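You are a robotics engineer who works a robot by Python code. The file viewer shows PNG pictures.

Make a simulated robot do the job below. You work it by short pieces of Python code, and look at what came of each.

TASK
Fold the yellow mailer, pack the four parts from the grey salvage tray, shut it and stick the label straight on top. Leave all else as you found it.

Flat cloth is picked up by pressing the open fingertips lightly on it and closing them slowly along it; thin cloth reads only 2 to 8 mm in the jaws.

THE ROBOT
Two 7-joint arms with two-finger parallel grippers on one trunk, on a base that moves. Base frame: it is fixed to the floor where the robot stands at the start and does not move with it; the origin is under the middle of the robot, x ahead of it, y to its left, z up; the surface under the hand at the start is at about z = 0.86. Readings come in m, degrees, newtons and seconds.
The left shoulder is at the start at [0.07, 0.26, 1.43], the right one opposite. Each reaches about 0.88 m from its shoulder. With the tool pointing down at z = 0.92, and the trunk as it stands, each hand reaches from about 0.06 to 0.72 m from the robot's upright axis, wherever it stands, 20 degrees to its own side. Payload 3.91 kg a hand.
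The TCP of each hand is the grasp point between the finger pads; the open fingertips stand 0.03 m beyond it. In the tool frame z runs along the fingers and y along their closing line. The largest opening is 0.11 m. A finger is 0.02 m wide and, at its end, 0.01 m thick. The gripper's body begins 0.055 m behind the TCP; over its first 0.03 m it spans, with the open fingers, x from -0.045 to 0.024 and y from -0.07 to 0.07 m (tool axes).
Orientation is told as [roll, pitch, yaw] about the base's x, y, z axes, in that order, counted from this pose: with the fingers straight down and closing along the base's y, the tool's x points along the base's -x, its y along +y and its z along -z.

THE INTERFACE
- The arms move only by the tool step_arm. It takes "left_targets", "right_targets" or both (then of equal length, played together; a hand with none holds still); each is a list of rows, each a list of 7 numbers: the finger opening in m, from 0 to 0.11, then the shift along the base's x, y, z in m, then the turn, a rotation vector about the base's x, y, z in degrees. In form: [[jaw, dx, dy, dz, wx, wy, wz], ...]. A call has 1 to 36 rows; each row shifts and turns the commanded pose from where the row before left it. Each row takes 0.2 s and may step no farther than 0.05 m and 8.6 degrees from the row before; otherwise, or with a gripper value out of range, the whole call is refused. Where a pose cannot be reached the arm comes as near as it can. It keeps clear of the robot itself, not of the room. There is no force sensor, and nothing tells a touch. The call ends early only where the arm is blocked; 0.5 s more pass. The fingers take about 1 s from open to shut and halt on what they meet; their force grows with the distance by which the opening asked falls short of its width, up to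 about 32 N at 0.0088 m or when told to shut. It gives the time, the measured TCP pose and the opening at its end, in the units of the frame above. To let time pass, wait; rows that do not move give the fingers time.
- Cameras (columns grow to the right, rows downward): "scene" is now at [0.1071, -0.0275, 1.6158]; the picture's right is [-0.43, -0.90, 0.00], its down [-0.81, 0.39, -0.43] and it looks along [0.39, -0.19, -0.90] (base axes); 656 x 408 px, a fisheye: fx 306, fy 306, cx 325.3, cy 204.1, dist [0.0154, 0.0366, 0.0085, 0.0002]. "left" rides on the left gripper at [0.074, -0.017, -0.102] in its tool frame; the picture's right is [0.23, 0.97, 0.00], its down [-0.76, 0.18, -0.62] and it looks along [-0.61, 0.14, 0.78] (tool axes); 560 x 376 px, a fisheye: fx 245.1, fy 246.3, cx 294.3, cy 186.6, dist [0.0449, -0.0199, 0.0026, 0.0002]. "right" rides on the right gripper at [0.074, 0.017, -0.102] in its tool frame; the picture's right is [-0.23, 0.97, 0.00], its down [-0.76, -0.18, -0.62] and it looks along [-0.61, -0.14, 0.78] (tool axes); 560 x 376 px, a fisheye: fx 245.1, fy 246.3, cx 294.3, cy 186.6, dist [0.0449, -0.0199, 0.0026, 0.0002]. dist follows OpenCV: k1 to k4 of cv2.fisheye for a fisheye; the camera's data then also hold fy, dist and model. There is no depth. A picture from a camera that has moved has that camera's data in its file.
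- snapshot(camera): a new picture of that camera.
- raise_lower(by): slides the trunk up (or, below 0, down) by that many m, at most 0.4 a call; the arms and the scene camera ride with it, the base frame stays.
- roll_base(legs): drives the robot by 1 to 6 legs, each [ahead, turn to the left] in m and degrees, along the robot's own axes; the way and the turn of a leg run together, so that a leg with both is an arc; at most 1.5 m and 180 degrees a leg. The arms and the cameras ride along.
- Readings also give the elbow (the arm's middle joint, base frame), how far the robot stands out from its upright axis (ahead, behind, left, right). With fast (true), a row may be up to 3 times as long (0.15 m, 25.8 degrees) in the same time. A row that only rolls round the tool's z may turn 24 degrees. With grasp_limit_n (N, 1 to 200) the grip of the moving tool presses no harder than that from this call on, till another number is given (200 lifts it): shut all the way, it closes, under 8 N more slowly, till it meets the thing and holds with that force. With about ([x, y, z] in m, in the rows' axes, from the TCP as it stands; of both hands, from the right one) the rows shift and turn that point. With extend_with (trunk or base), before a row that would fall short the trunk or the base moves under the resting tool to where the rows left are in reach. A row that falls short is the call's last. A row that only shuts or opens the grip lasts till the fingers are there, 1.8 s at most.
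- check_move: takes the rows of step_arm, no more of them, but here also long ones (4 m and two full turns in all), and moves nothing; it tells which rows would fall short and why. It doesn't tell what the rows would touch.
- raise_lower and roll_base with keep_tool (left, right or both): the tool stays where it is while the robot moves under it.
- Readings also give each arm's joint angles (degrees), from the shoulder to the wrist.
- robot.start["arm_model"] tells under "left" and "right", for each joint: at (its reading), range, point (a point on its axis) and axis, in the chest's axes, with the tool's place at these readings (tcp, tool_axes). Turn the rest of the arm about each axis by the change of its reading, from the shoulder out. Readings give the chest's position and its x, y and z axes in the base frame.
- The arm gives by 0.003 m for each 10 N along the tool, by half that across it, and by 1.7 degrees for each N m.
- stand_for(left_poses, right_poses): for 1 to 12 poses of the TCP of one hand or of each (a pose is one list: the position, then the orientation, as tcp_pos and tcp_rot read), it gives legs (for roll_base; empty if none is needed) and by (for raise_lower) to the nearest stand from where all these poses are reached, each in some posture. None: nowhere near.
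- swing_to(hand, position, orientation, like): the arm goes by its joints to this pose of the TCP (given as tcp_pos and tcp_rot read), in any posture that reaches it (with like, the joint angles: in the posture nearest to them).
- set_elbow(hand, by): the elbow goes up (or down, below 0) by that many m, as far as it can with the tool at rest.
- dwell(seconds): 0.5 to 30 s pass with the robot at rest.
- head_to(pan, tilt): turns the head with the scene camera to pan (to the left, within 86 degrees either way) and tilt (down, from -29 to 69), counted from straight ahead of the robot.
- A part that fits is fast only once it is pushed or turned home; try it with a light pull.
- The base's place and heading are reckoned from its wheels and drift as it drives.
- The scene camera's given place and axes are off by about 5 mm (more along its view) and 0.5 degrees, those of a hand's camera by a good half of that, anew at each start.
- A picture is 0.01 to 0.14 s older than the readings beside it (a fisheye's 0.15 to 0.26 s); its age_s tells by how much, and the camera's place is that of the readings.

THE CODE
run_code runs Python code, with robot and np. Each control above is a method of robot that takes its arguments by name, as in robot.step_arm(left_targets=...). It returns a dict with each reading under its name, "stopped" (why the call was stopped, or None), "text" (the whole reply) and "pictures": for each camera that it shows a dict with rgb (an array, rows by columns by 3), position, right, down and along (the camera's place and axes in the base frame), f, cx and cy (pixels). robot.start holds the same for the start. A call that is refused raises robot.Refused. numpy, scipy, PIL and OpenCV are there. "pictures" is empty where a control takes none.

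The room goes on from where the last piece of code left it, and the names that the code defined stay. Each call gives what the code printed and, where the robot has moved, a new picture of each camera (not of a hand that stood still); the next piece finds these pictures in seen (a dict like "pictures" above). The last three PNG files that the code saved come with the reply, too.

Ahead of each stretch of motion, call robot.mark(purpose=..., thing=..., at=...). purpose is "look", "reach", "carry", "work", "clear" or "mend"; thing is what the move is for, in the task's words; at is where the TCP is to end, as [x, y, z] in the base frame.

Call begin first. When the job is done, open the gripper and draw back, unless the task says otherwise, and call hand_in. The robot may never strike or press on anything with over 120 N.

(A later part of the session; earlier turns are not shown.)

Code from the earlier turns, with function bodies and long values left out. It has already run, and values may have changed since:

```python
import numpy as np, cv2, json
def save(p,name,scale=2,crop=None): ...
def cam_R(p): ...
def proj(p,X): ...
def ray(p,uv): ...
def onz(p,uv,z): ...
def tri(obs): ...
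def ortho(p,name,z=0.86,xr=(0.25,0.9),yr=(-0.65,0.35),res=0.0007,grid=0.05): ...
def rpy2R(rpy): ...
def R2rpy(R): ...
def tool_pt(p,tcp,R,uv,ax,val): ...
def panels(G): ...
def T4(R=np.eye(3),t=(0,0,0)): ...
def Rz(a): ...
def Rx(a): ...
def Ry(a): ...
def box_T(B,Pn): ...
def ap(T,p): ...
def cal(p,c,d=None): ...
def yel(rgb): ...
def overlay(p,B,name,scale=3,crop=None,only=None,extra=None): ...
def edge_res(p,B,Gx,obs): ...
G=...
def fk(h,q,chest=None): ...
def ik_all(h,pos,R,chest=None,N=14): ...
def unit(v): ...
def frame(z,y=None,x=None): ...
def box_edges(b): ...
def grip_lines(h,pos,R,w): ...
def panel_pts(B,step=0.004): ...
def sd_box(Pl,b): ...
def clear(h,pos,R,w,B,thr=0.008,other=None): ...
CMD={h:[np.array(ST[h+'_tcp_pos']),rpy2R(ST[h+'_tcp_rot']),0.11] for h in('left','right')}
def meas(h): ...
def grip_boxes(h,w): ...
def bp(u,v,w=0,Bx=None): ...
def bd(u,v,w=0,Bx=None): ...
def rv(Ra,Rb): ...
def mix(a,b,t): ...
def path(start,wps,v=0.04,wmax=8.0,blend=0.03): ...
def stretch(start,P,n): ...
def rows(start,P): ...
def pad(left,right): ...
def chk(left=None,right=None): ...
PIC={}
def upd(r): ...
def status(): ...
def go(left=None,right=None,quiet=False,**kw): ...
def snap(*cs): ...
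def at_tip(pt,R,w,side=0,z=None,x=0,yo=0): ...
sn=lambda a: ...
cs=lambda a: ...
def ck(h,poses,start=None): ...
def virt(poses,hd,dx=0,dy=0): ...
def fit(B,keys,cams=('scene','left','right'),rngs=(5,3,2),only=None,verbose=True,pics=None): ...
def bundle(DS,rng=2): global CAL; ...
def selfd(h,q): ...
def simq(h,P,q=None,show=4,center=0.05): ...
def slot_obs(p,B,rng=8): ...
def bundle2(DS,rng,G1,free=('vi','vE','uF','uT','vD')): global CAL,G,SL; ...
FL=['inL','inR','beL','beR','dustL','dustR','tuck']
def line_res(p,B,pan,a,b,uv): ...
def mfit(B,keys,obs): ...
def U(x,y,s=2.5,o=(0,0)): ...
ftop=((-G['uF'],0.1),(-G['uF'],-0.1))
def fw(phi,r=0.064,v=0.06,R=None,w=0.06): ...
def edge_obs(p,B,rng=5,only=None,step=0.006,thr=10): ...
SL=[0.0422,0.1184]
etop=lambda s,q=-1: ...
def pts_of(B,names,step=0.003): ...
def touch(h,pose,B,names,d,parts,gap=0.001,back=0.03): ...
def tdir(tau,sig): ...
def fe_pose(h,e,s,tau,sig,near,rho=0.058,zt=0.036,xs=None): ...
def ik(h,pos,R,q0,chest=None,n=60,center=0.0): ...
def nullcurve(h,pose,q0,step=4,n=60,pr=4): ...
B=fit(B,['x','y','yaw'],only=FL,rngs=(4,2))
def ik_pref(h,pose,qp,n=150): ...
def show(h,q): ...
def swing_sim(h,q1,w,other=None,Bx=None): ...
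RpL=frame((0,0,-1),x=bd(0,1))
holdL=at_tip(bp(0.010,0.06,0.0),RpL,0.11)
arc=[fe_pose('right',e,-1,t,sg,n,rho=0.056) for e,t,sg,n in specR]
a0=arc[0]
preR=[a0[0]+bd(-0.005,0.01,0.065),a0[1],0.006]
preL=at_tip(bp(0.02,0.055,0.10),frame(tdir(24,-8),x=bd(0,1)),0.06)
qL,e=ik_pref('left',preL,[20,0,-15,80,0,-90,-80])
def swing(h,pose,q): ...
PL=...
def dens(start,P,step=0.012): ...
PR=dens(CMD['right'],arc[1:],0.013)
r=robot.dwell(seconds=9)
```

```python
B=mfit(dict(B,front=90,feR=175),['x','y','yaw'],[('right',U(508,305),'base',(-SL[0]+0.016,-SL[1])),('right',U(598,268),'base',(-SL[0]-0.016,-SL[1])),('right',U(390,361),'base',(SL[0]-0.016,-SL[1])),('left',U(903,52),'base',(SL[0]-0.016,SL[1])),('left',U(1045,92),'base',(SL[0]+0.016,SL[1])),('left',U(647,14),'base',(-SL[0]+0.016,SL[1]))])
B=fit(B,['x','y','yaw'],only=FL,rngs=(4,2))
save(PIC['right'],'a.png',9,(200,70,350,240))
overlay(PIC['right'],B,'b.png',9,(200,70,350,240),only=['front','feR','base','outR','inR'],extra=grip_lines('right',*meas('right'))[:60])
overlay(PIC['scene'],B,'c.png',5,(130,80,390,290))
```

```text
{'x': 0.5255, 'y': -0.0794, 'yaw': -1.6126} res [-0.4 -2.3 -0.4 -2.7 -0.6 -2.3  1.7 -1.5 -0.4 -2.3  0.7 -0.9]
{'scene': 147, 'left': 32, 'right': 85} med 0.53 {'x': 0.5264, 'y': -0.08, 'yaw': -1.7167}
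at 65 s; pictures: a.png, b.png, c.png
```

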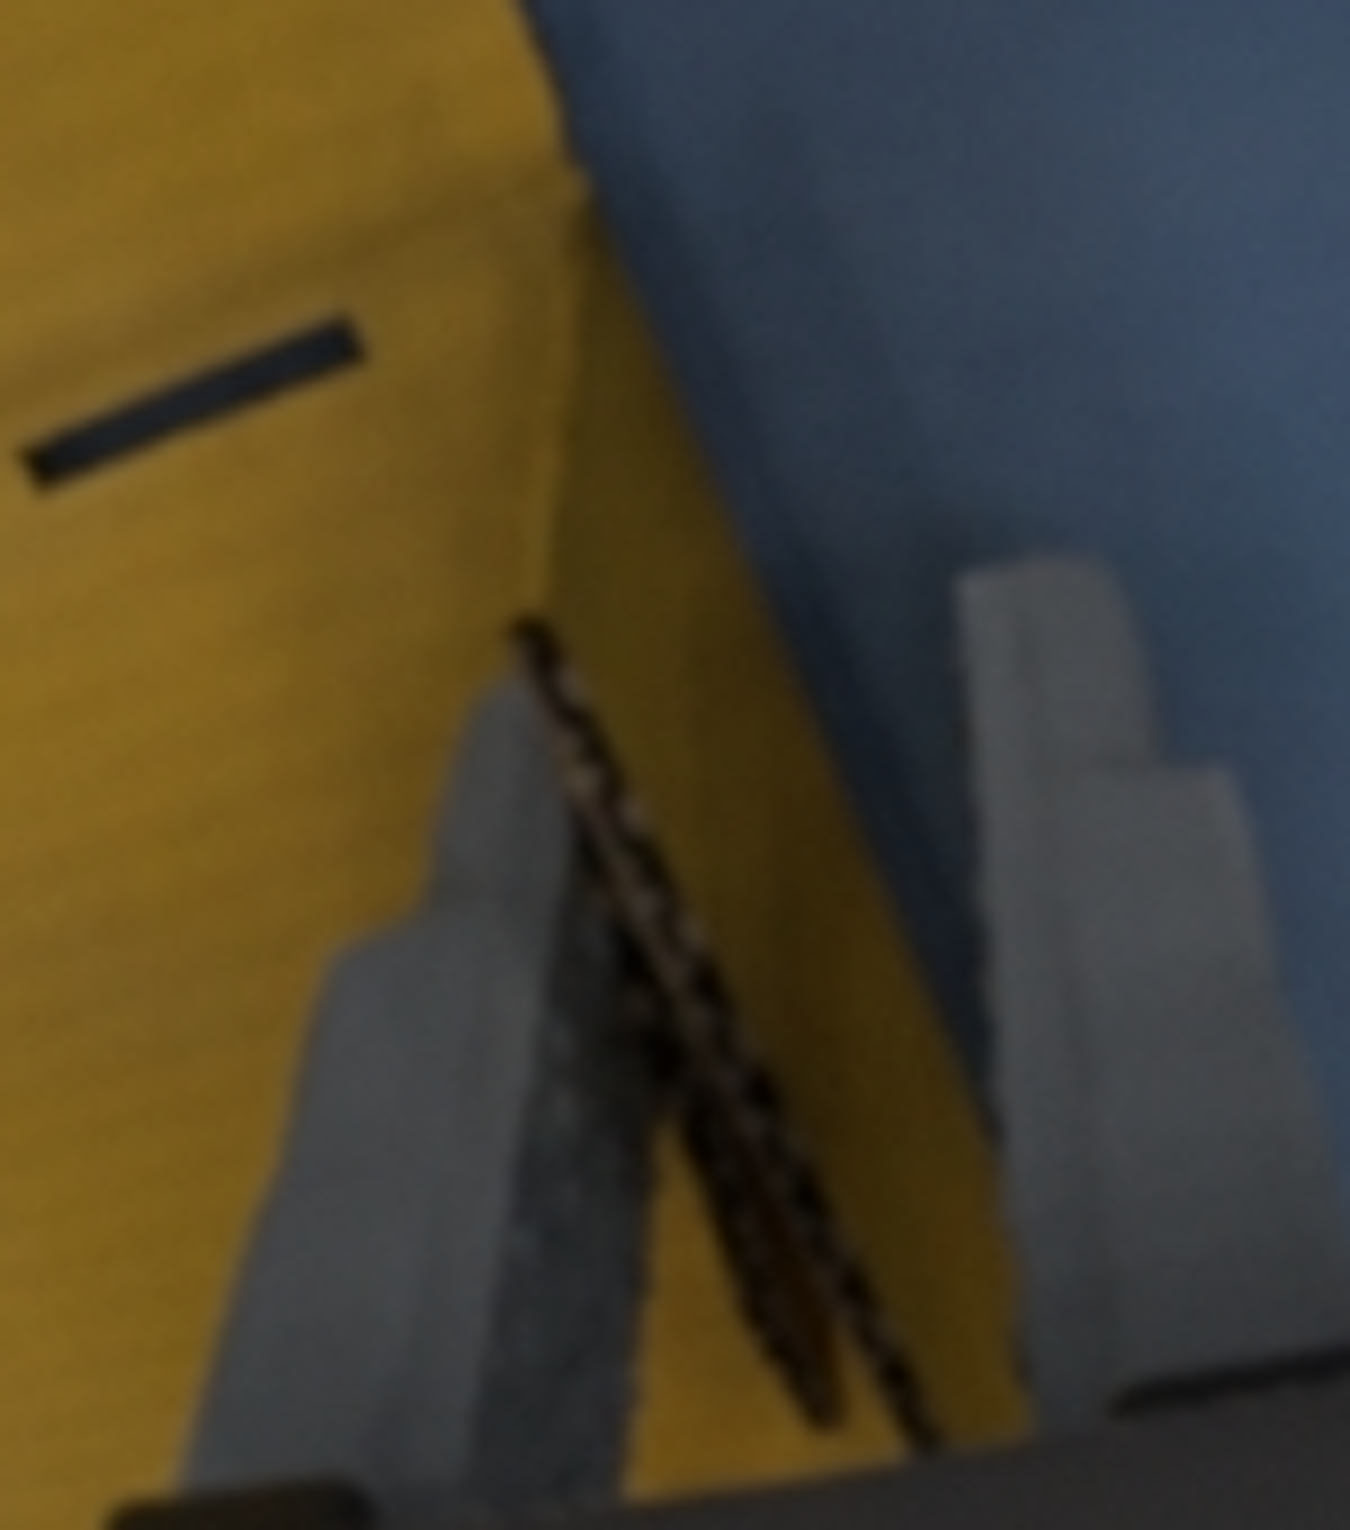

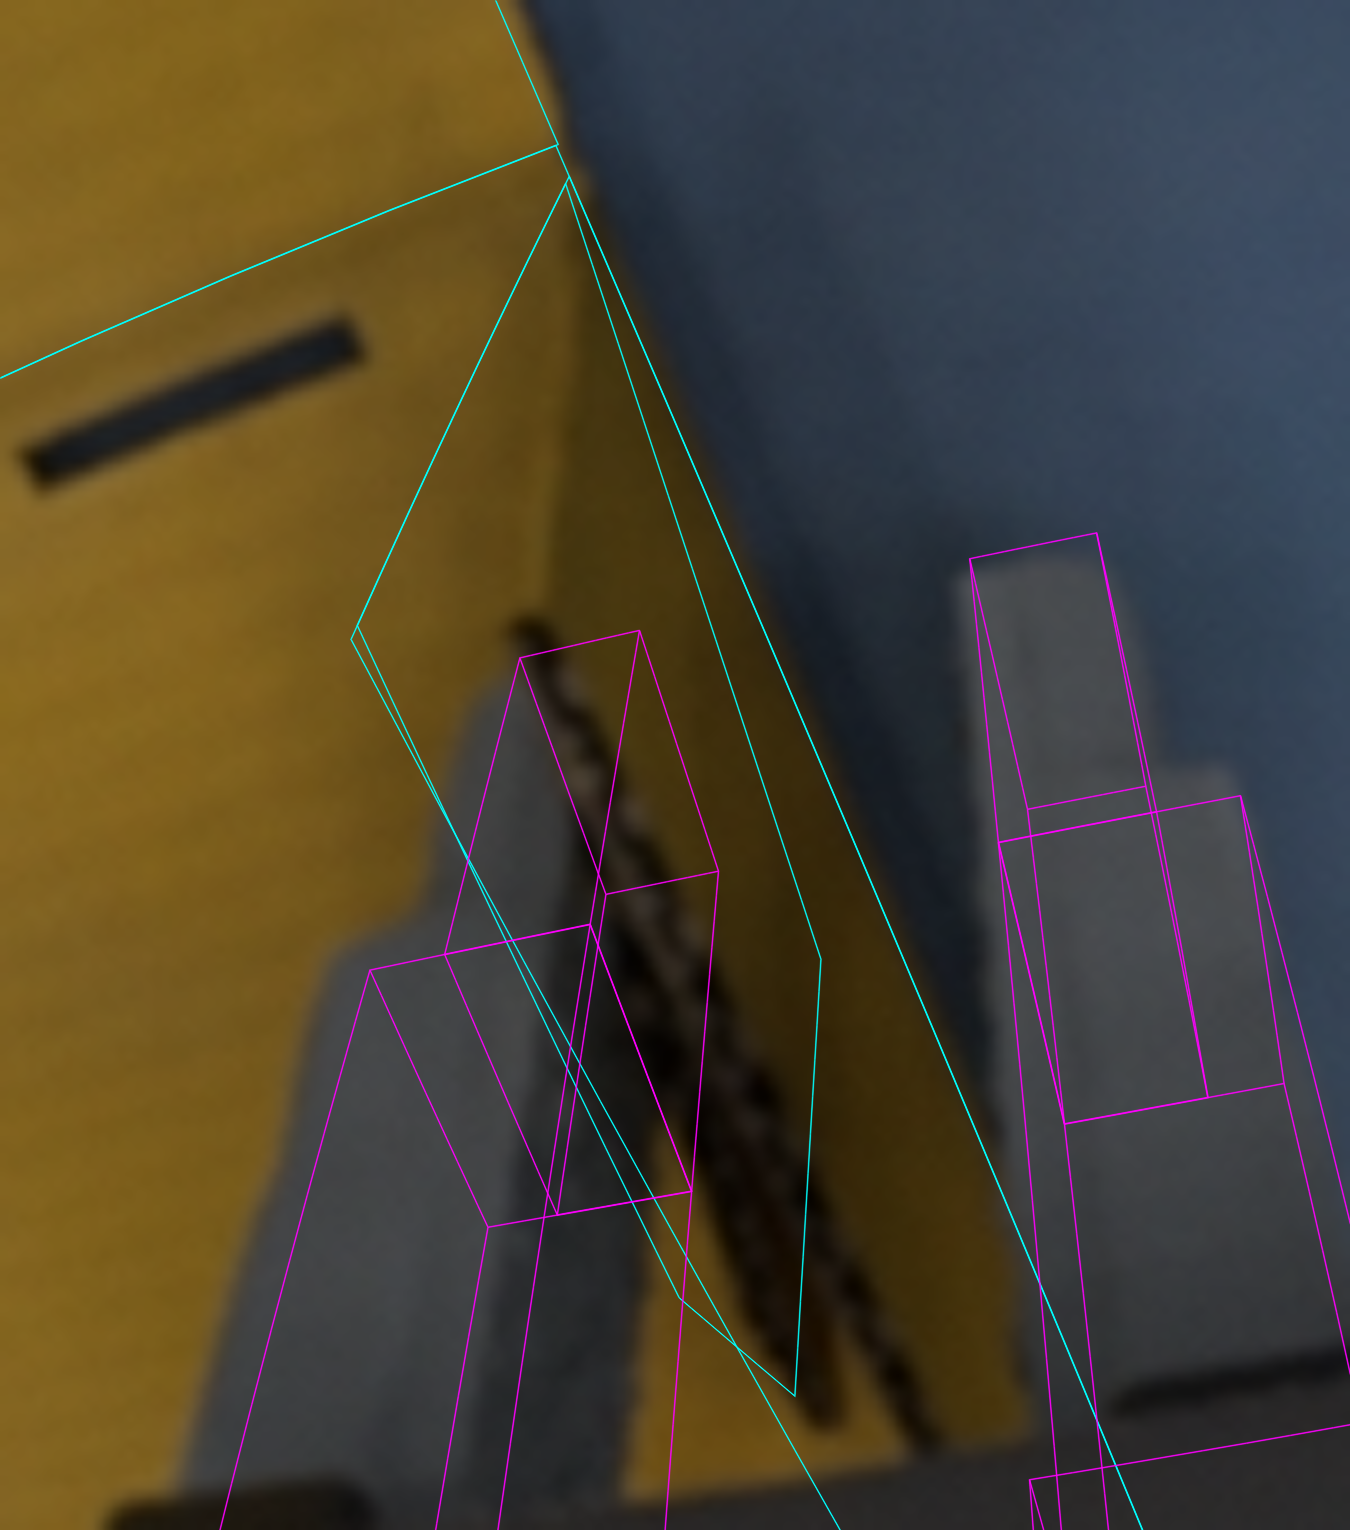

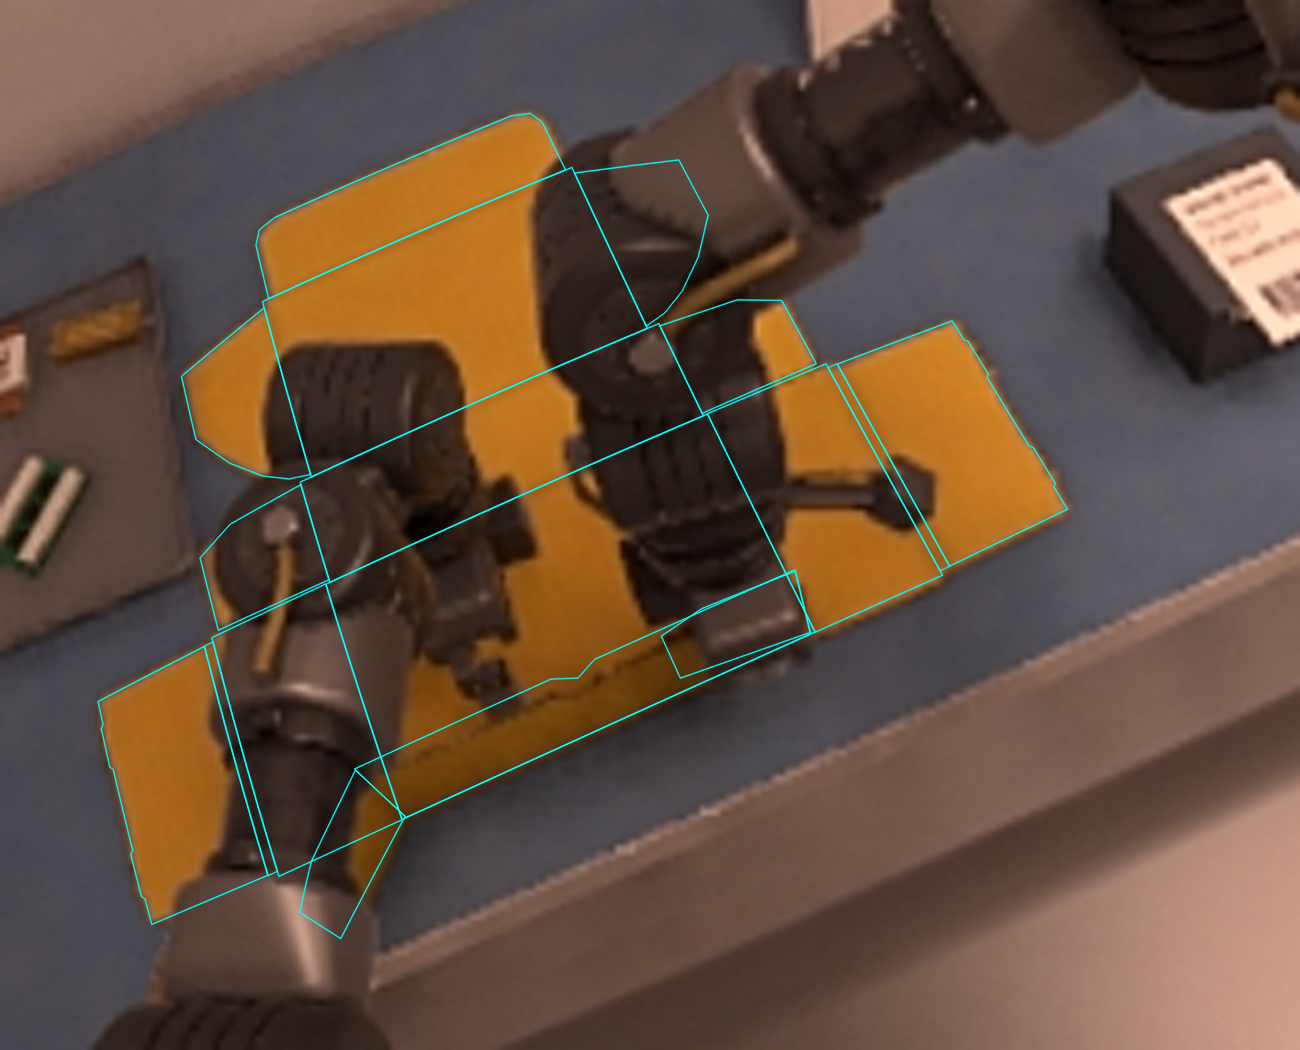

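```python
B['front']=80;B['feR']=172
RpR=frame((0,0,-1),x=bd(0,-1));c=CMD['right']
print(Rz(-B['yaw'])@(c[0]-bp(0,0)))
tgt=[bp(-0.052,-0.072,0.067),RpR,0.095]
PR=[mix(c,tgt,t) for t in(0.15,0.35,0.55,0.75,1,1,1,1)]
for p in PR[:5]: print(clear('right',*p,dict(B,feR=95,front=88),other=('left',*meas('left'))))
chk(right=PR)
robot.mark(purpose="clear",thing="right front ear of the yellow mailer",at=tgt[0].tolist())
go(right=PR);snap()
overlay(PIC['right'],dict(B,front=91,feR=100),'a.png',2.5,only=['front','feR','base','outR','inR']);overlay(PIC['left'],dict(B,front=91,feR=100),'b.png',2.5)
```

```text
[-0.0941 -0.0868  0.0658]
[]
[]
[]
[('body', 'OTHER', 24.0), ('body2', 'OTHER', 24.7)]
[('body', 'OTHER', 17.8), ('body2', 'OTHER', 18.7)]
check 8 rows: every row is in reach
NOTE ["right joints allow a turn about the tool's z of: [110.0, -140.0]"]
left [ 0.5256 -0.0426  0.8926] [0.0, 0.0, -97.7] w 0.1097 err mm [-1.2  1.7  4.8] deg [ 0.   0.  -0.1] q [24.4, -9.4, -19.5, 65.4, -6.3, -91.5, -66.8] elb [0.2506, 0.0939, 1.1058]
right [ 0.4695 -0.1501  0.9289] [-0.2, -0.2, 88.0] w 0.0946 err mm [-2.8  0.3  0.6] deg [ 0.2 -0.2 -0.3] q [73.4, 1.2, -115.3, 73.9, -60.8, -9.1, 73.0] elb [0.4078, -0.345, 1.3098]
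t 67.8 chest [-0.0122, -0.0817, 1.4325]
at 68 s; pictures: scene, right, a.png, b.png
```

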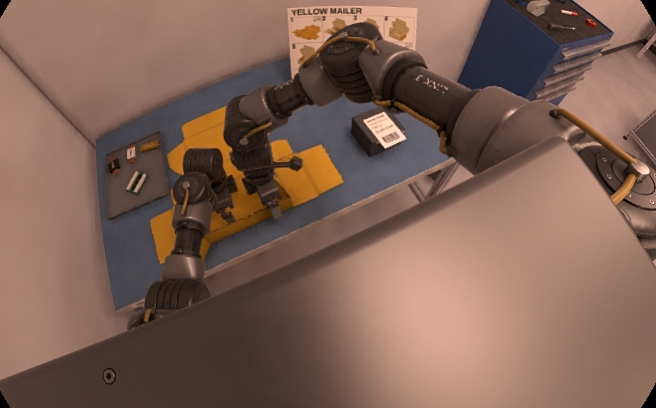

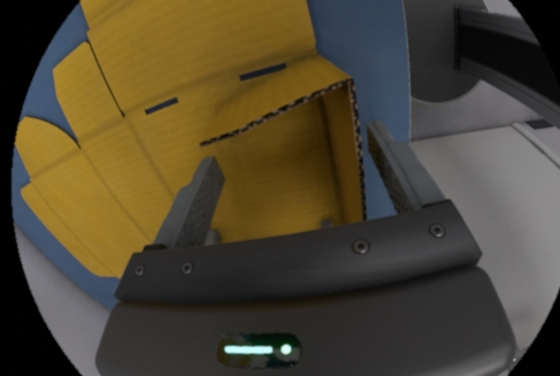

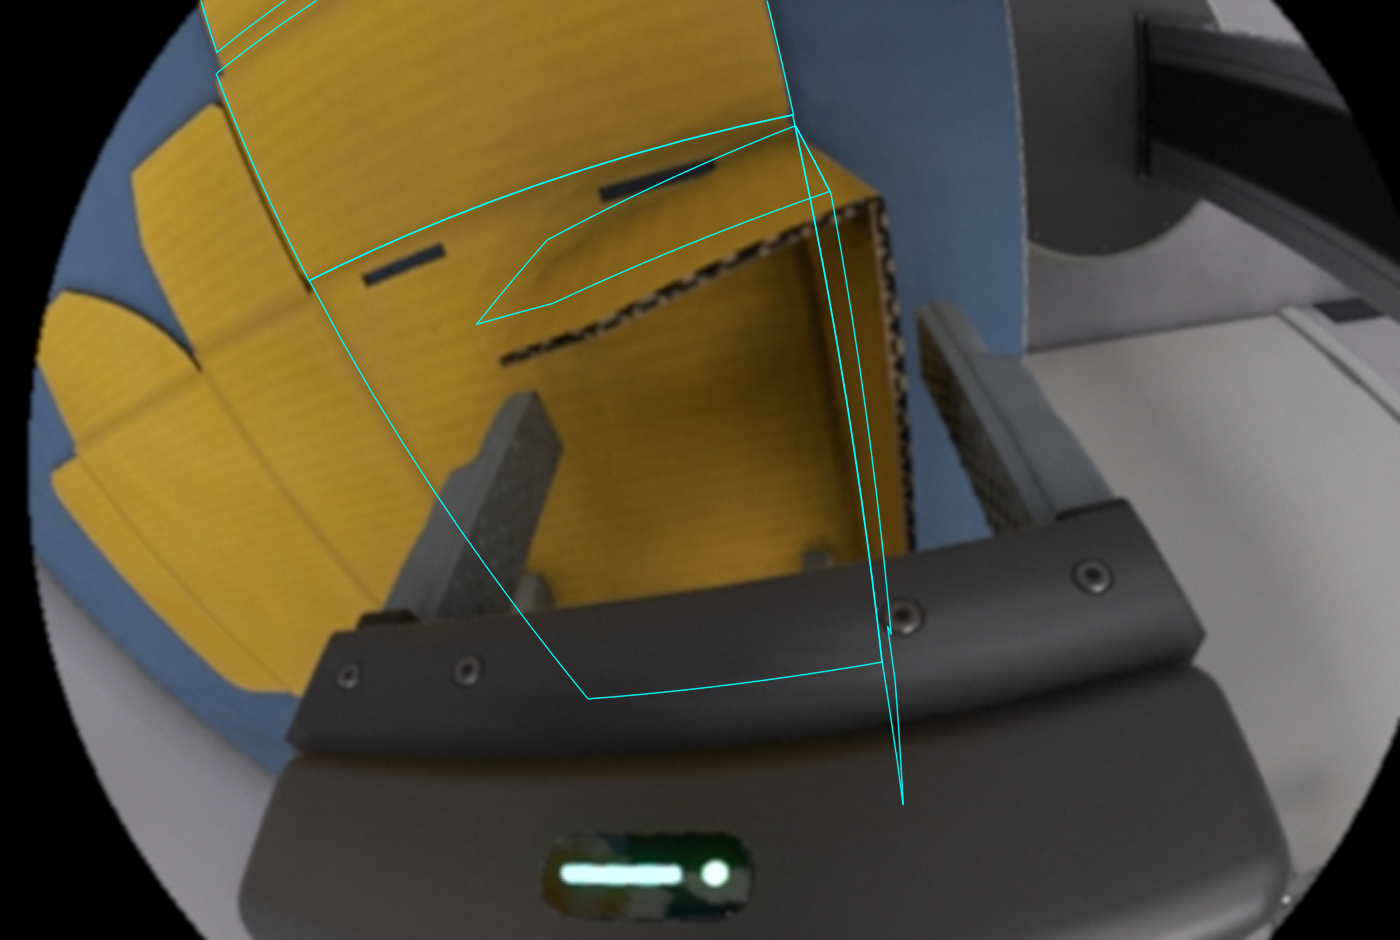

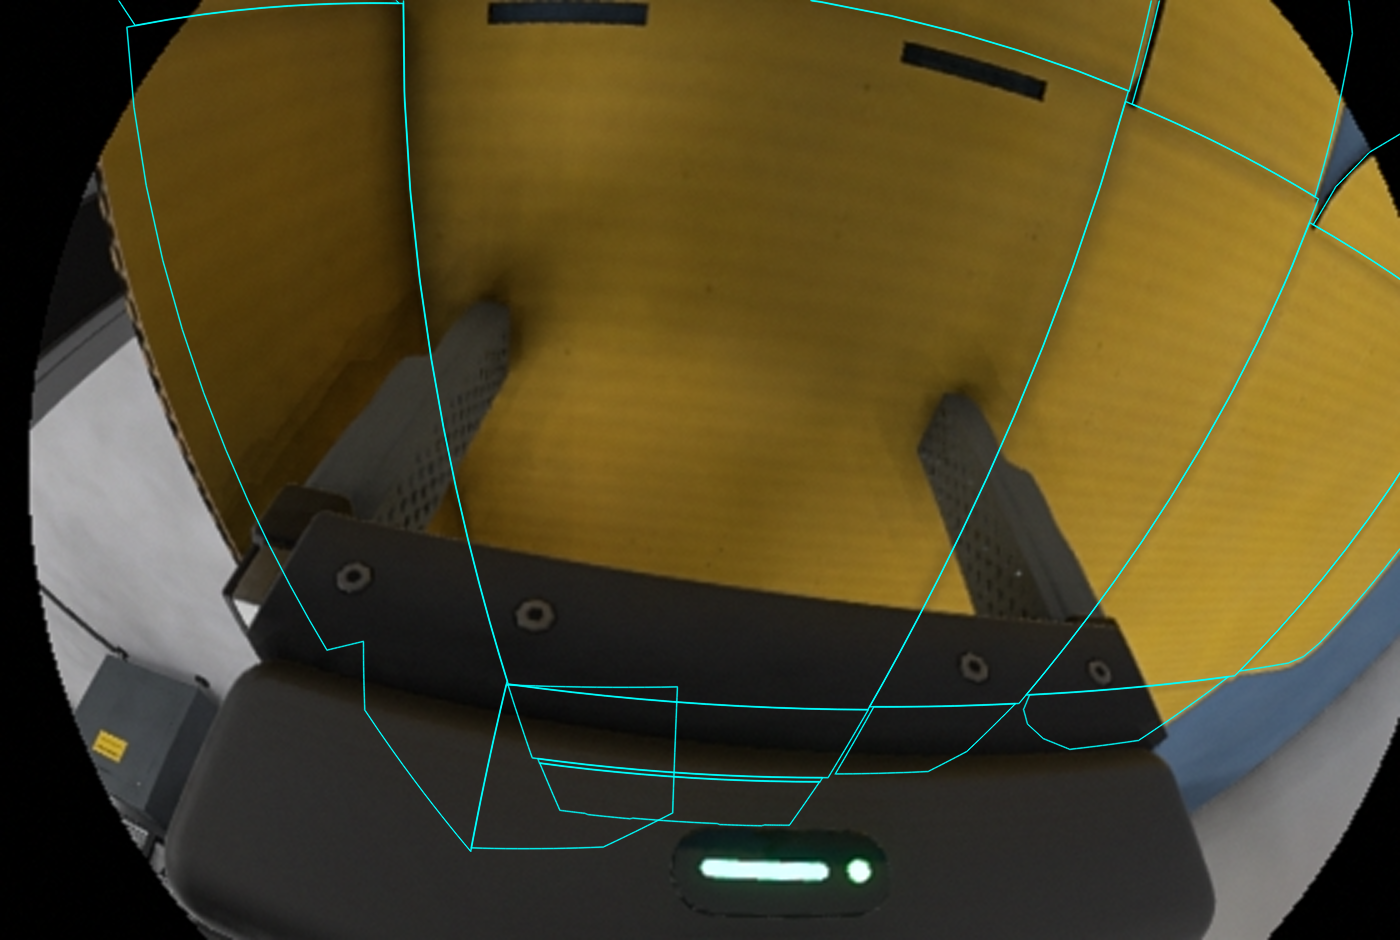

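```python
BR=fit(B,['x','y','yaw'],cams=('right',),only=FL,rngs=(4,2))
BR=mfit(dict(BR,front=86,feR=105),['front','feR'],[('right',U(880,230),'front',*ftop),('right',U(900,480),'front',*ftop),('right',U(503,365),'feR',(-(G['uH']-0.020),-G['vE']))])
p=PIC['right'];zt=B['z']+0.076
for q,z in[((876,203),0.076),((700,280),0.073),((503,362),0.0585)]: print(Rz(-BR['yaw'])@(onz(p,U(*q),B['z']+z)-bp(0,0,0,BR)))
for q in[(600,194),(714,165),(365,281),(443,250)]: print('slot',Rz(-BR['yaw'])@(onz(p,U(*q),B['z'])-bp(0,0,0,BR)))
B.update(front=BR['front'],feR=BR['feR'])
ortho(PIC['scene'],'a.png',z=0.8595,xr=(0.6,1.0),yr=(-0.05,0.42),res=0.0005)
overlay(p,BR,'b.png',5,(130,20,400,240),only=['front','feR','base','outR','inR'])
```

```text
{'right': 84} med 0.55 {'x': 0.5262, 'y': -0.0773, 'yaw': -2.0206}
{'front': 87.1565, 'feR': 104.192} res [ 1.3 -1.2  2.2 -1.7]
[-0.0843 -0.122   0.076 ]
[-0.0547 -0.1143  0.073 ]
[-0.0074 -0.1025  0.0585]
slot [-0.0237 -0.1193  0.    ]
slot [-0.0559 -0.1189  0.    ]
slot [ 0.0596 -0.1187  0.    ]
slot [ 0.0281 -0.1185  0.    ]
at 68 s; pictures: a.png, b.png
```

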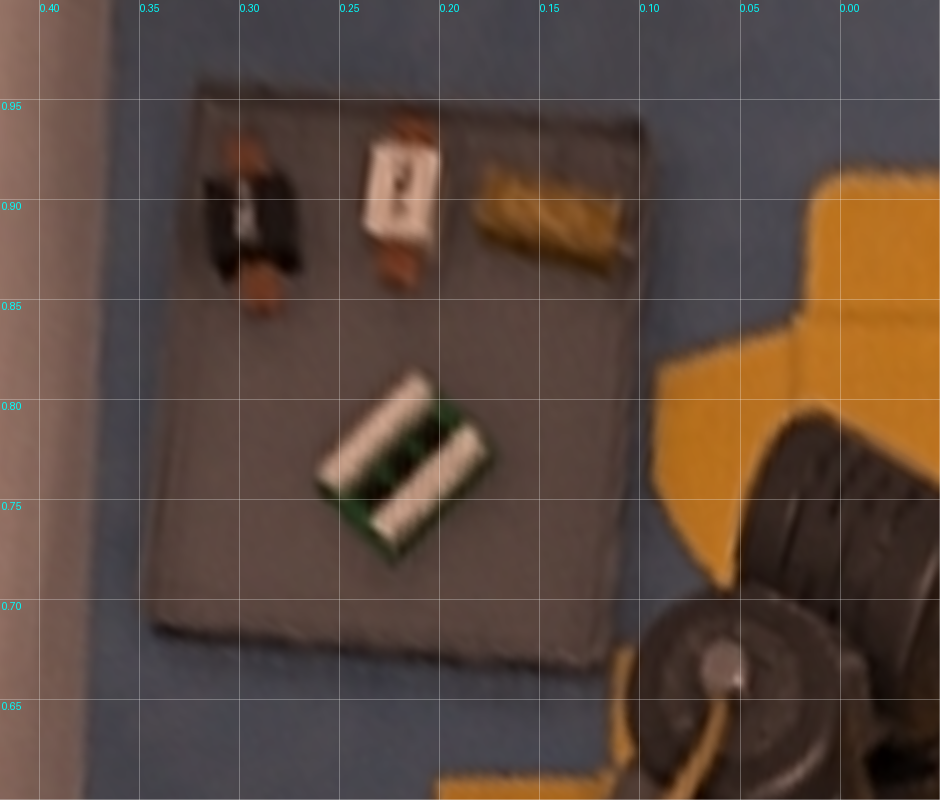

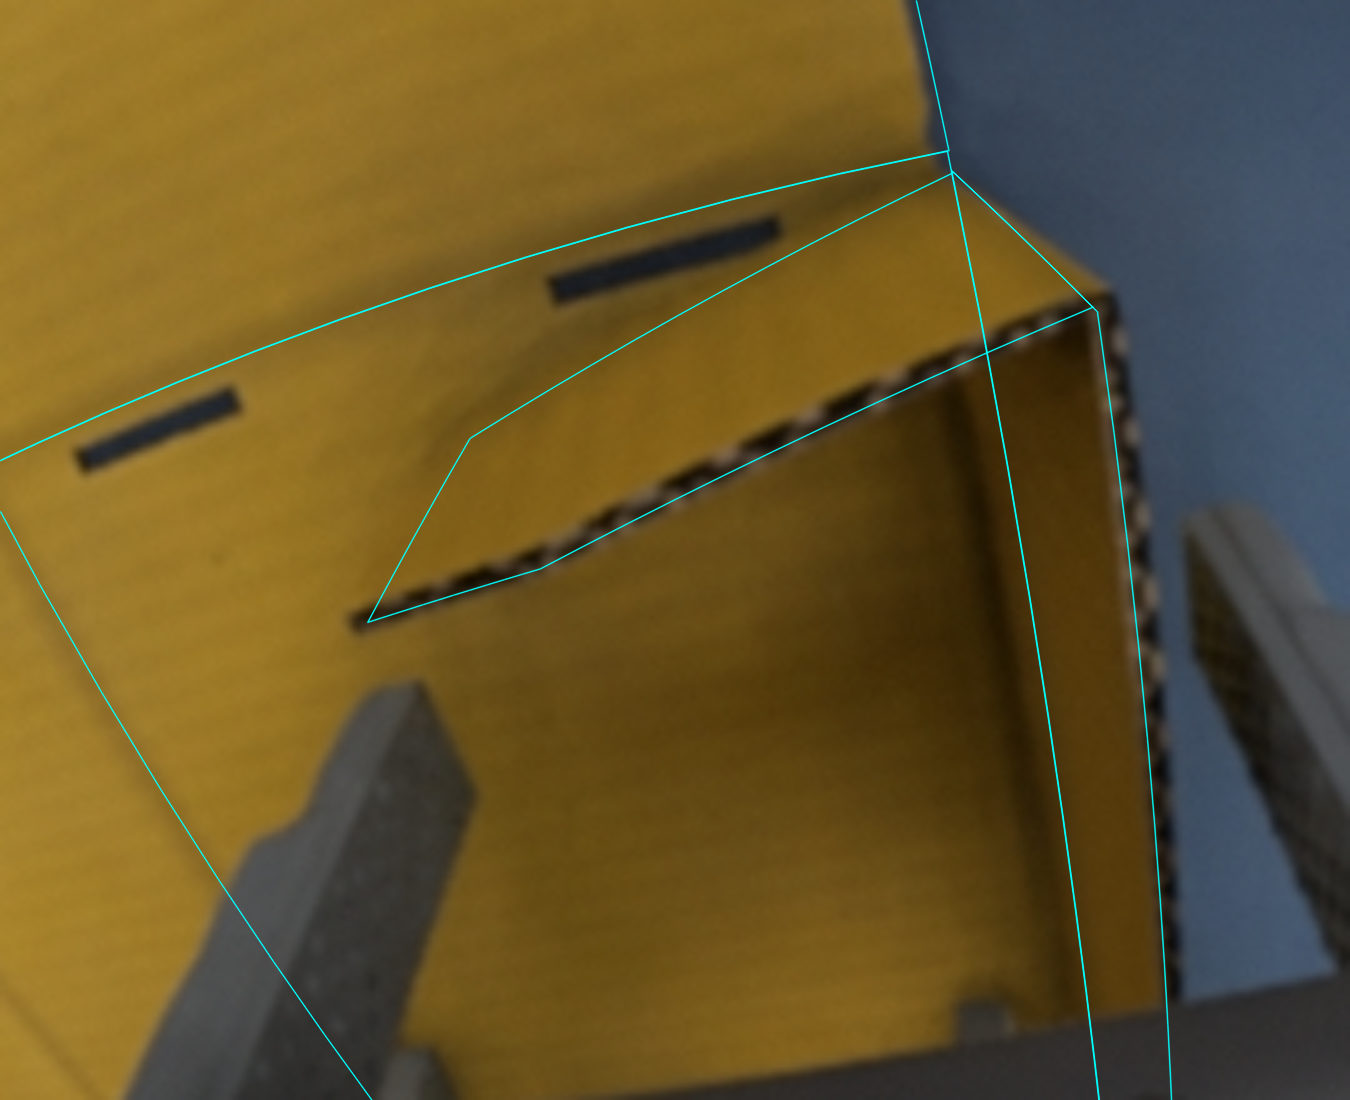

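```python
Bs=dict(B);B=dict(BR)
RpR=frame(tdir(3,0),x=bd(0,-1));c=CMD['right']
def fing(u,v,z,R,w,far=True):
    k=1 if (R[:,1]@bd(1,0))>0 else -1
    return at_tip(bp(u,v,z),R,w,k if far else -k)
p1=fing(-0.030,-0.088,0.036,RpR,0.07);p2=fing(-0.030,-0.1225+0.010+0.001-0.056*sn(11),0.036,RpR,0.07)
p3=fing(-0.032,-0.085,0.033,RpR,0.066)
pin=[bp(-G['D']-0.001-0.05*sn(3),-0.068,0.05),RpR,0.0]
PR=dens(c,[p1,p2],0.012)+[p2]*8+dens(p2,[p3],0.014)+[[mix(p3,pin,t)[0],RpR,w] for t,w in((0.3,0.05),(0.6,0.036),(0.85,0.022),(1,0.014),(1,0.014),(1,0.014))]
for p in PR: print(round(p[2],3),clear('right',*p,dict(B,feR=79),thr=0.004,other=('left',*meas('left'))))
chk(right=PR)
robot.mark(purpose="work",thing="right front ear of the yellow mailer (back to square)",at=p2[0].tolist())
go(right=PR);snap()
overlay(PIC['right'],dict(B,feR=92),'b.png',5,(130,0,400,240),only=['front','feR','base','outR','inR'])
```

```text
0.082 []
0.07 []
0.07 []
0.07 []
0.07 [('tip-', 'feR', 0.3), ('fin-', 'feR', 0.0)]
0.07 [('tip-', 'feR', 0.3), ('fin-', 'feR', 0.0)]
0.07 [('tip-', 'feR', 0.3), ('fin-', 'feR', 0.0)]
0.07 [('tip-', 'feR', 0.3), ('fin-', 'feR', 0.0)]
0.07 [('tip-', 'feR', 0.3), ('fin-', 'feR', 0.0)]
0.07 [('tip-', 'feR', 0.3), ('fin-', 'feR', 0.0)]
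0.07 [('tip-', 'feR', 0.3), ('fin-', 'feR', 0.0)]
0.07 [('tip-', 'feR', 0.3), ('fin-', 'feR', 0.0)]
0.07 [('tip-', 'feR', 0.3), ('fin-', 'feR', 0.0)]
0.069 []
0.067 []
0.066 []
0.05 []
0.036 [('body', 'OTHER', 21.1), ('body2', 'OTHER', 21.3)]
0.022 [('body', 'OTHER', 17.1), ('body2', 'OTHER', 17.3)]
0.014 [('body', 'OTHER', 15.0), ('body2', 'OTHER', 15.4)]
0.014 [('body', 'OTHER', 15.0), ('body2', 'OTHER', 15.4)]
0.014 [('body', 'OTHER', 15.0), ('body2', 'OTHER', 15.4)]
check 22 rows: every row is in reach
NOTE ["right joints allow a turn about the tool's z of: [110.0, -130.0]"]
left [ 0.5256 -0.0427  0.8926] [0.0, 0.0, -97.7] w 0.1097 err mm [-1.2  1.6  4.8] deg [ 0.   0.  -0.1] q [24.4, -9.4, -19.5, 65.9, -6.3, -92.0, -66.8] elb [0.249, 0.0921, 1.1015]
right [ 0.4405 -0.1431  0.9103] [-3.1, -0.1, 88.2] w 0.0143 err mm [ 0.2 -0.8 -1. ] deg [ 0.1 -0.1  0.2] q [71.6, 0.9, -117.6, 80.1, -58.9, -16.5, 78.7] elb [0.4002, -0.3416, 1.2933]
t 72.3 chest [-0.0118, -0.0805, 1.4302]
at 72 s; pictures: scene, right, b.png
```

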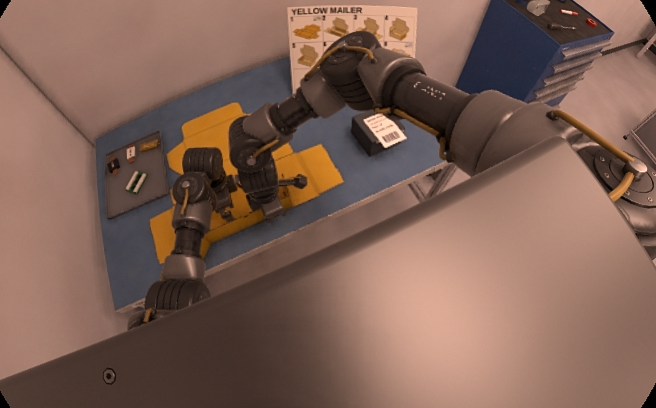

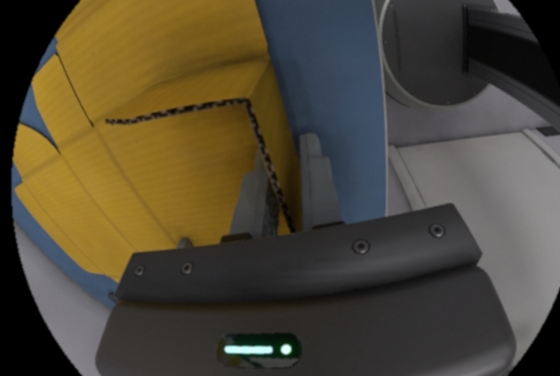

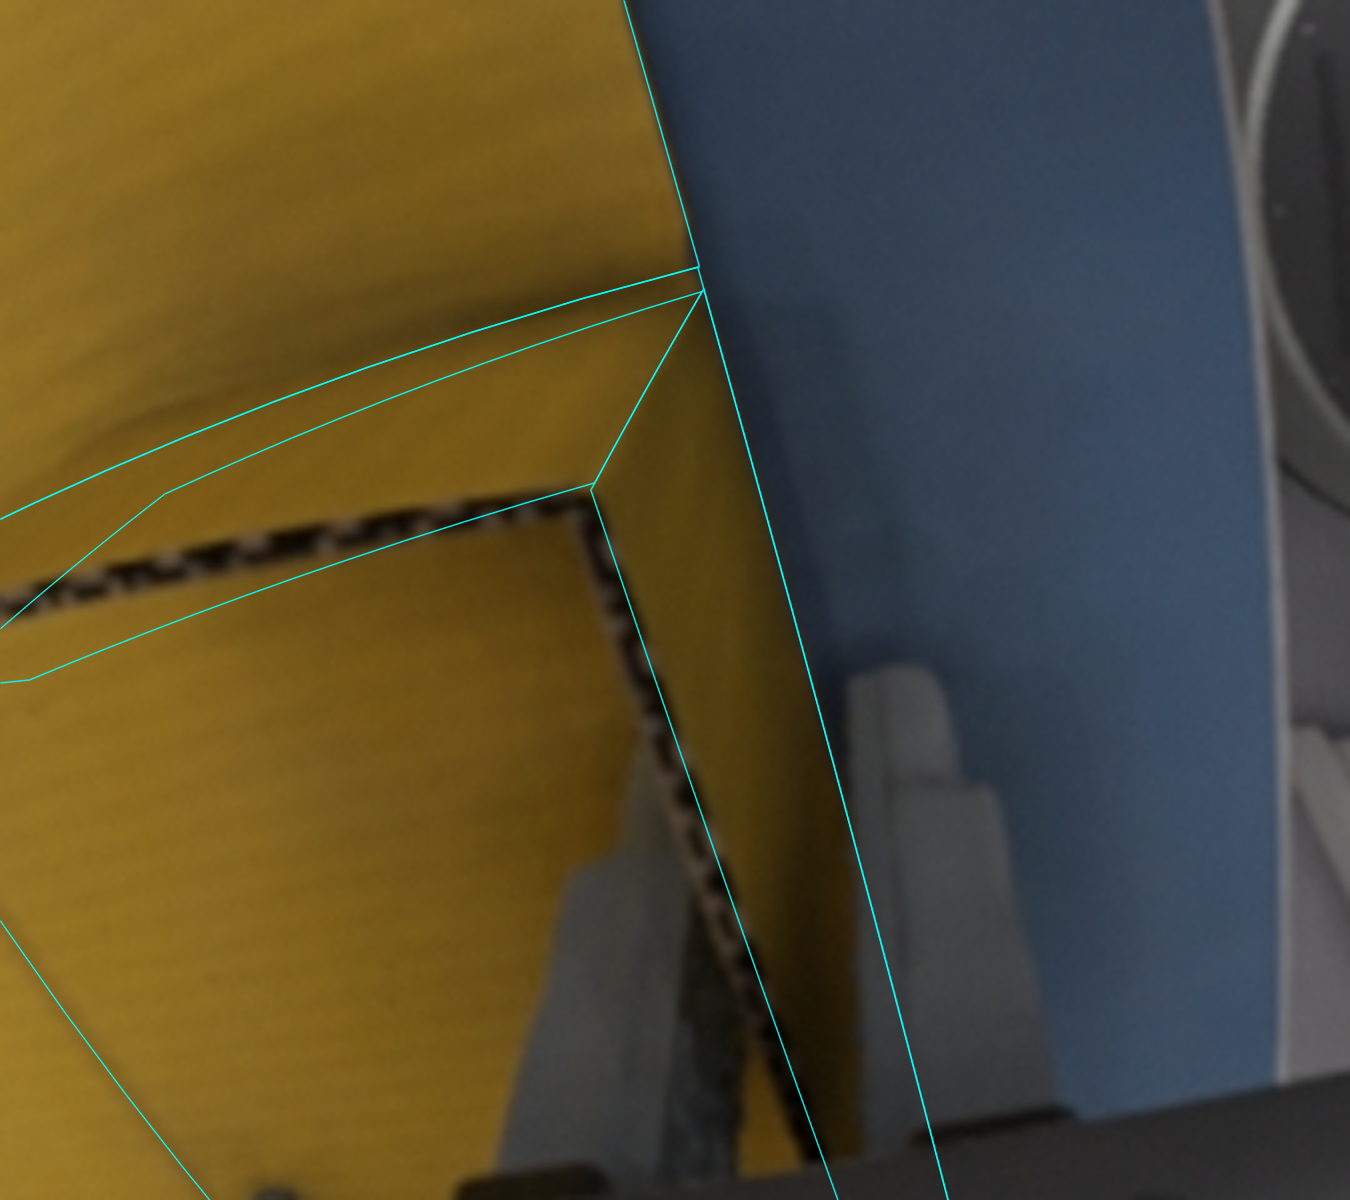

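```python
B=mfit(dict(B,feR=86),['front','feR'],[('right',U(600,560,5,(130,0)),'front',*ftop),('right',U(790,1110,5,(130,0)),'front',*ftop),('right',U(106,122,1),'feR',(-(G['uH']-0.020),-G['vE']))])
BL=fit(B,['x','y','yaw'],cams=('left',),only=FL,rngs=(4,2));BS=fit(B,['x','y','yaw'],cams=('scene',),only=FL,rngs=(4,2))
B=dict(B,x=0.526,y=-0.079,yaw=-1.8)
def fe_pose(h,e,s,tau,sig,near,rho=0.058,zt=0.036,xs=None,fr=87):
    hh=abs(0.00425*cs(e))+abs(0.01*sn(e))+0.001;a=e-np.degrees(np.arcsin(hh/rho))
    u=-G['D']+rho*sn(a)-0.00425-zt*cs(fr);v=s*(G['ve']+rho*cs(a))
    z=tdir(tau,s*sig);R=frame(z,y=bd(1,0)) 
    if R[:,0]@bd(0,xs or s)<0: R=frame(z,y=bd(-1,0))
    far=1 if (R[:,1]@bd(1,0))>0 else -1;k='+' if far>0 else '-'
    w=max(0.004,(u-near)/cs(tau));n='feL' if s>0 else 'feR'
    p=at_tip(bp(u,v,zt),R,w,far)
    return touch(h,p,dict(B,front=fr,**{n:e}),[n],bd(cs(e),-s*sn(e)),['tip'+k,'fin'+k])
specL=[(-60,14,-4,-0.14),(-38,14,-4,-0.135),(-17,14,-4,-0.13),(4,14,-4,-0.12),(25,13,-4,-0.11),(45,13,-5,-0.105),(65,12,-5,-0.10),(85,11,-6,-0.098),(105,10,-6,-0.096),(125,9,-6,-0.095),(141,8,-6,-0.094),(152,8,-6,-0.094),(158,8,-6,-0.094)]
arc=[fe_pose('left',e,1,t,sg,n,rho=0.056) for e,t,sg,n in specL]
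a0=arc[0];c=CMD['left']
Rm=frame(tdir(16,-8),x=bd(0,1))
PL=path(c,[(c[0]+bd(0,0.015,0.045),mix(c,[0,Rm,0],0.5)[1],0.07,0.02,0.02),(at_tip(bp(-0.03,0.12,0.102),Rm,0.02)[0],Rm,0.02,0.03,0.025),(a0[0]+bd(-0.003,0,0.066),frame(tdir(18,-6),x=bd(0,1)),0.004,0.03,0.02),(*a0,0.02)])
for p in PL: print(p[0],round(p[2],3),clear('left',*p,B,thr=0.012,other=('right',*meas('right'))))
for (e,t,sg,n),p in zip(specL,arc): print(e,p[0],round(p[2],3),clear('left',*p,dict(B,feL=max(e,-41)),thr=0.006,other=('right',*meas('right'))))
chk(PL+arc);simq('left',PL+arc,center=0.02,show=2);
```

```text
{'front': 87.8983, 'feR': 85.1127} res [ 0.3 -0.7  1.6 -0.7]
{'left': 33} med 0.46 {'x': 0.5291, 'y': -0.0866, 'yaw': -1.4463}
{'scene': 156} med 0.17 {'x': 0.5255, 'y': -0.0803, 'yaw': -1.9976}
[ 0.527  -0.0384  0.9057] 0.094 [('tip-', 'base', 11.2), ('body', 'OTHER', 21.1), ('body2', 'OTHER', 21.8)]
[ 0.5266 -0.0312  0.9243] 0.078 []
[ 0.5209 -0.0159  0.9432] 0.061 []
[0.5111 0.005  0.9596] 0.047 []
[0.5013 0.026  0.976 ] 0.033 []
[0.4852 0.0444 0.9892] 0.021 []
[0.4585 0.0524 0.9918] 0.015 []
[0.4306 0.0575 0.9918] 0.011 []
[0.4028 0.0626 0.9918] 0.007 []
[0.3816 0.0665 0.9827] 0.004 []
[0.3803 0.0669 0.9636] 0.004 []
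[0.3811 0.0668 0.9447] 0.004 []
[0.382  0.0668 0.9258] 0.004 []
-60 [0.382  0.0668 0.9258] 0.004 []
-38 [0.3923 0.0861 0.9255] 0.007 [('tip+', 'feL', 1.8)]
-17 [0.4048 0.0995 0.9238] 0.021 [('tip+', 'feL', 1.4)]
4 [0.4208 0.1041 0.9224] 0.033 [('tip+', 'feL', 1.6), ('fin+', 'feL', 4.4)]
25 [0.4349 0.1014 0.922 ] 0.04 [('tip+', 'feL', 1.5), ('fin+', 'feL', 4.2)]
45 [0.4448 0.0941 0.9207] 0.051 [('tip+', 'feL', 2.4), ('fin+', 'feL', 5.0)]
65 [0.4541 0.081  0.9203] 0.06 [('tip+', 'feL', 2.1), ('fin+', 'feL', 4.9)]
85 [0.4596 0.0633 0.9203] 0.067 [('tip+', 'feL', 1.4), ('fin+', 'feL', 5.0)]
105 [0.4615 0.0443 0.9209] 0.067 [('tip+', 'feL', 0.8), ('fin+', 'feL', 2.9)]
125 [0.4598 0.0258 0.922 ] 0.061 [('tip+', 'feL', 0.8), ('fin+', 'feL', 1.3)]
141 [0.4561 0.0119 0.9233] 0.051 [('tip+', 'feL', 0.4), ('fin+', 'feL', 0.7)]
152 [0.4522 0.0041 0.9239] 0.043 [('tip+', 'feL', 0.0), ('fin+', 'feL', 1.3)]
158 [0.4499 0.0007 0.9243] 0.037 [('tip+', 'feL', 0.3), ('fin+', 'feL', 1.6)]
check 26 rows: every row is in reach
left 0 [ 22  -9 -19  72  -6 -92 -67] e 0.0 0.0 self 0.02 elb [0.24 0.1  1.1 ]
left 2 [ 17  -7 -15  87  -7 -95 -68] e 0.0 0.0 self 0.018 elb [0.21 0.11 1.08]
left 4 [ 11  -7  -8 101  -8 -98 -74] e 0.0 0.0 self 0.014 elb [0.17 0.12 1.07]
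left 6 [   3   -7   -6  113   -7 -100  -77] e 0.0 0.0 self 0.011 elb [0.12 0.12 1.06]
left 8 [  -5   -4  -10  123   -7 -100  -75] e 0.0 0.0 self 0.011 elb [0.07 0.15 1.05]
left 10 [ -9   0 -12 122  -7 -96 -70] e 0.0 0.0 self 0.016 elb [0.04 0.17 1.05]
left 12 [ -8   2 -14 115  -7 -92 -67] e 0.0 0.0 self 0.021 elb [0.05 0.18 1.05]
left 14 [ -8  -1  -8 114  -7 -92 -74] e 0.0 0.0 self 0.022 elb [0.05 0.17 1.05]
left 16 [ -5  -3  -3 110  -7 -92 -80] e 0.0 0.0 self 0.023 elb [0.07 0.15 1.05]
left 18 [ -1  -5  -2 106  -6 -92 -81] e 0.0 0.0 self 0.022 elb [0.1  0.14 1.05]
left 20 [  3  -5  -6 101  -5 -93 -78] e 0.0 0.0 self 0.021 elb [0.12 0.14 1.06]
left 22 [  5  -5 -12  98  -3 -95 -73] e 0.0 0.0 self 0.018 elb [0.14 0.13 1.06]
left 24 [  6  -5 -16  98  -2 -96 -70] e 0.0 0.0 self 0.016 elb [0.14 0.13 1.06]
left 25 [  6  -5 -17  98  -1 -96 -70] e 0.0 0.0 self 0.016 elb [0.14 0.13 1.06]
at 72 s; pictures: scene
```

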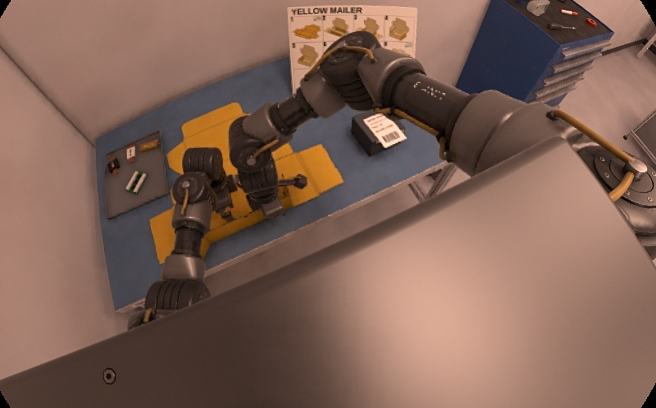

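```python
c=CMD['right']
robot.mark(purpose="work",thing="front wall of the yellow mailer (hold it)",at=c[0].tolist())
pr1=[c[0],c[1],0.0];pr2=[c[0]-[0,0,0.003],c[1],0.0]
PR=[pr1]*4+[pr2]
go(right=PR)
robot.mark(purpose="reach",thing="left front ear of the yellow mailer",at=a0[0].tolist())
go(left=PL+[PL[-1]]);snap()
B=fit(B,['x','y','yaw'],only=FL,rngs=(4,2))
overlay(PIC['left'],B,'a.png',2.5);overlay(PIC['right'],B,'b.png',2.5)
```

```text
NOTE ["right joints allow a turn about the tool's z of: [110.0, -140.0]"]
left [ 0.5256 -0.0427  0.8926] [0.0, 0.0, -97.7] w 0.1097 err mm [-1.2  1.6  4.8] deg [ 0.   0.  -0.1] q [24.4, -9.4, -19.5, 65.7, -6.3, -91.9, -66.8] elb [0.249, 0.0921, 1.1015]
right [ 0.4405 -0.1427  0.9106] [-3.1, -0.1, 88.1] w 0.0024 err mm [ 0.2 -0.4  2.3] deg [ 0.1 -0.1  0.1] q [71.6, 0.8, -117.6, 79.8, -59.0, -16.3, 78.7] elb [0.4002, -0.3416, 1.2933]
t 73.8 chest [-0.0122, -0.0807, 1.4285]
NOTE ["left joints allow a turn about the tool's z of: [130.0, -280.0]"]
left [0.3822 0.0662 0.9255] [13.9, -4.4, -91.7] w 0.0034 err mm [ 0.2 -0.6 -0.3] deg [-0.3  0.1  0.1] q [-8.3, 1.2, -13.5, 115.0, -7.2, -92.2, -67.5] elb [0.0496, 0.1765, 1.054]
right [ 0.441  -0.1431  0.9105] [-2.9, 0.3, 88.0] w 0.0024 err mm [ 0.7 -0.8  2.2] deg [-0.3  0.1  0. ] q [71.6, 0.6, -117.6, 79.7, -59.3, -16.4, 78.9] elb [0.4006, -0.3419, 1.2993]
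t 78.0 chest [-0.0116, -0.082, 1.4285]
{'scene': 158, 'left': 111, 'right': 74} med 0.55 {'x': 0.5273, 'y': -0.0796, 'yaw': -2.2446}
at 78 s; pictures: scene, right, left, a.png, b.png
```

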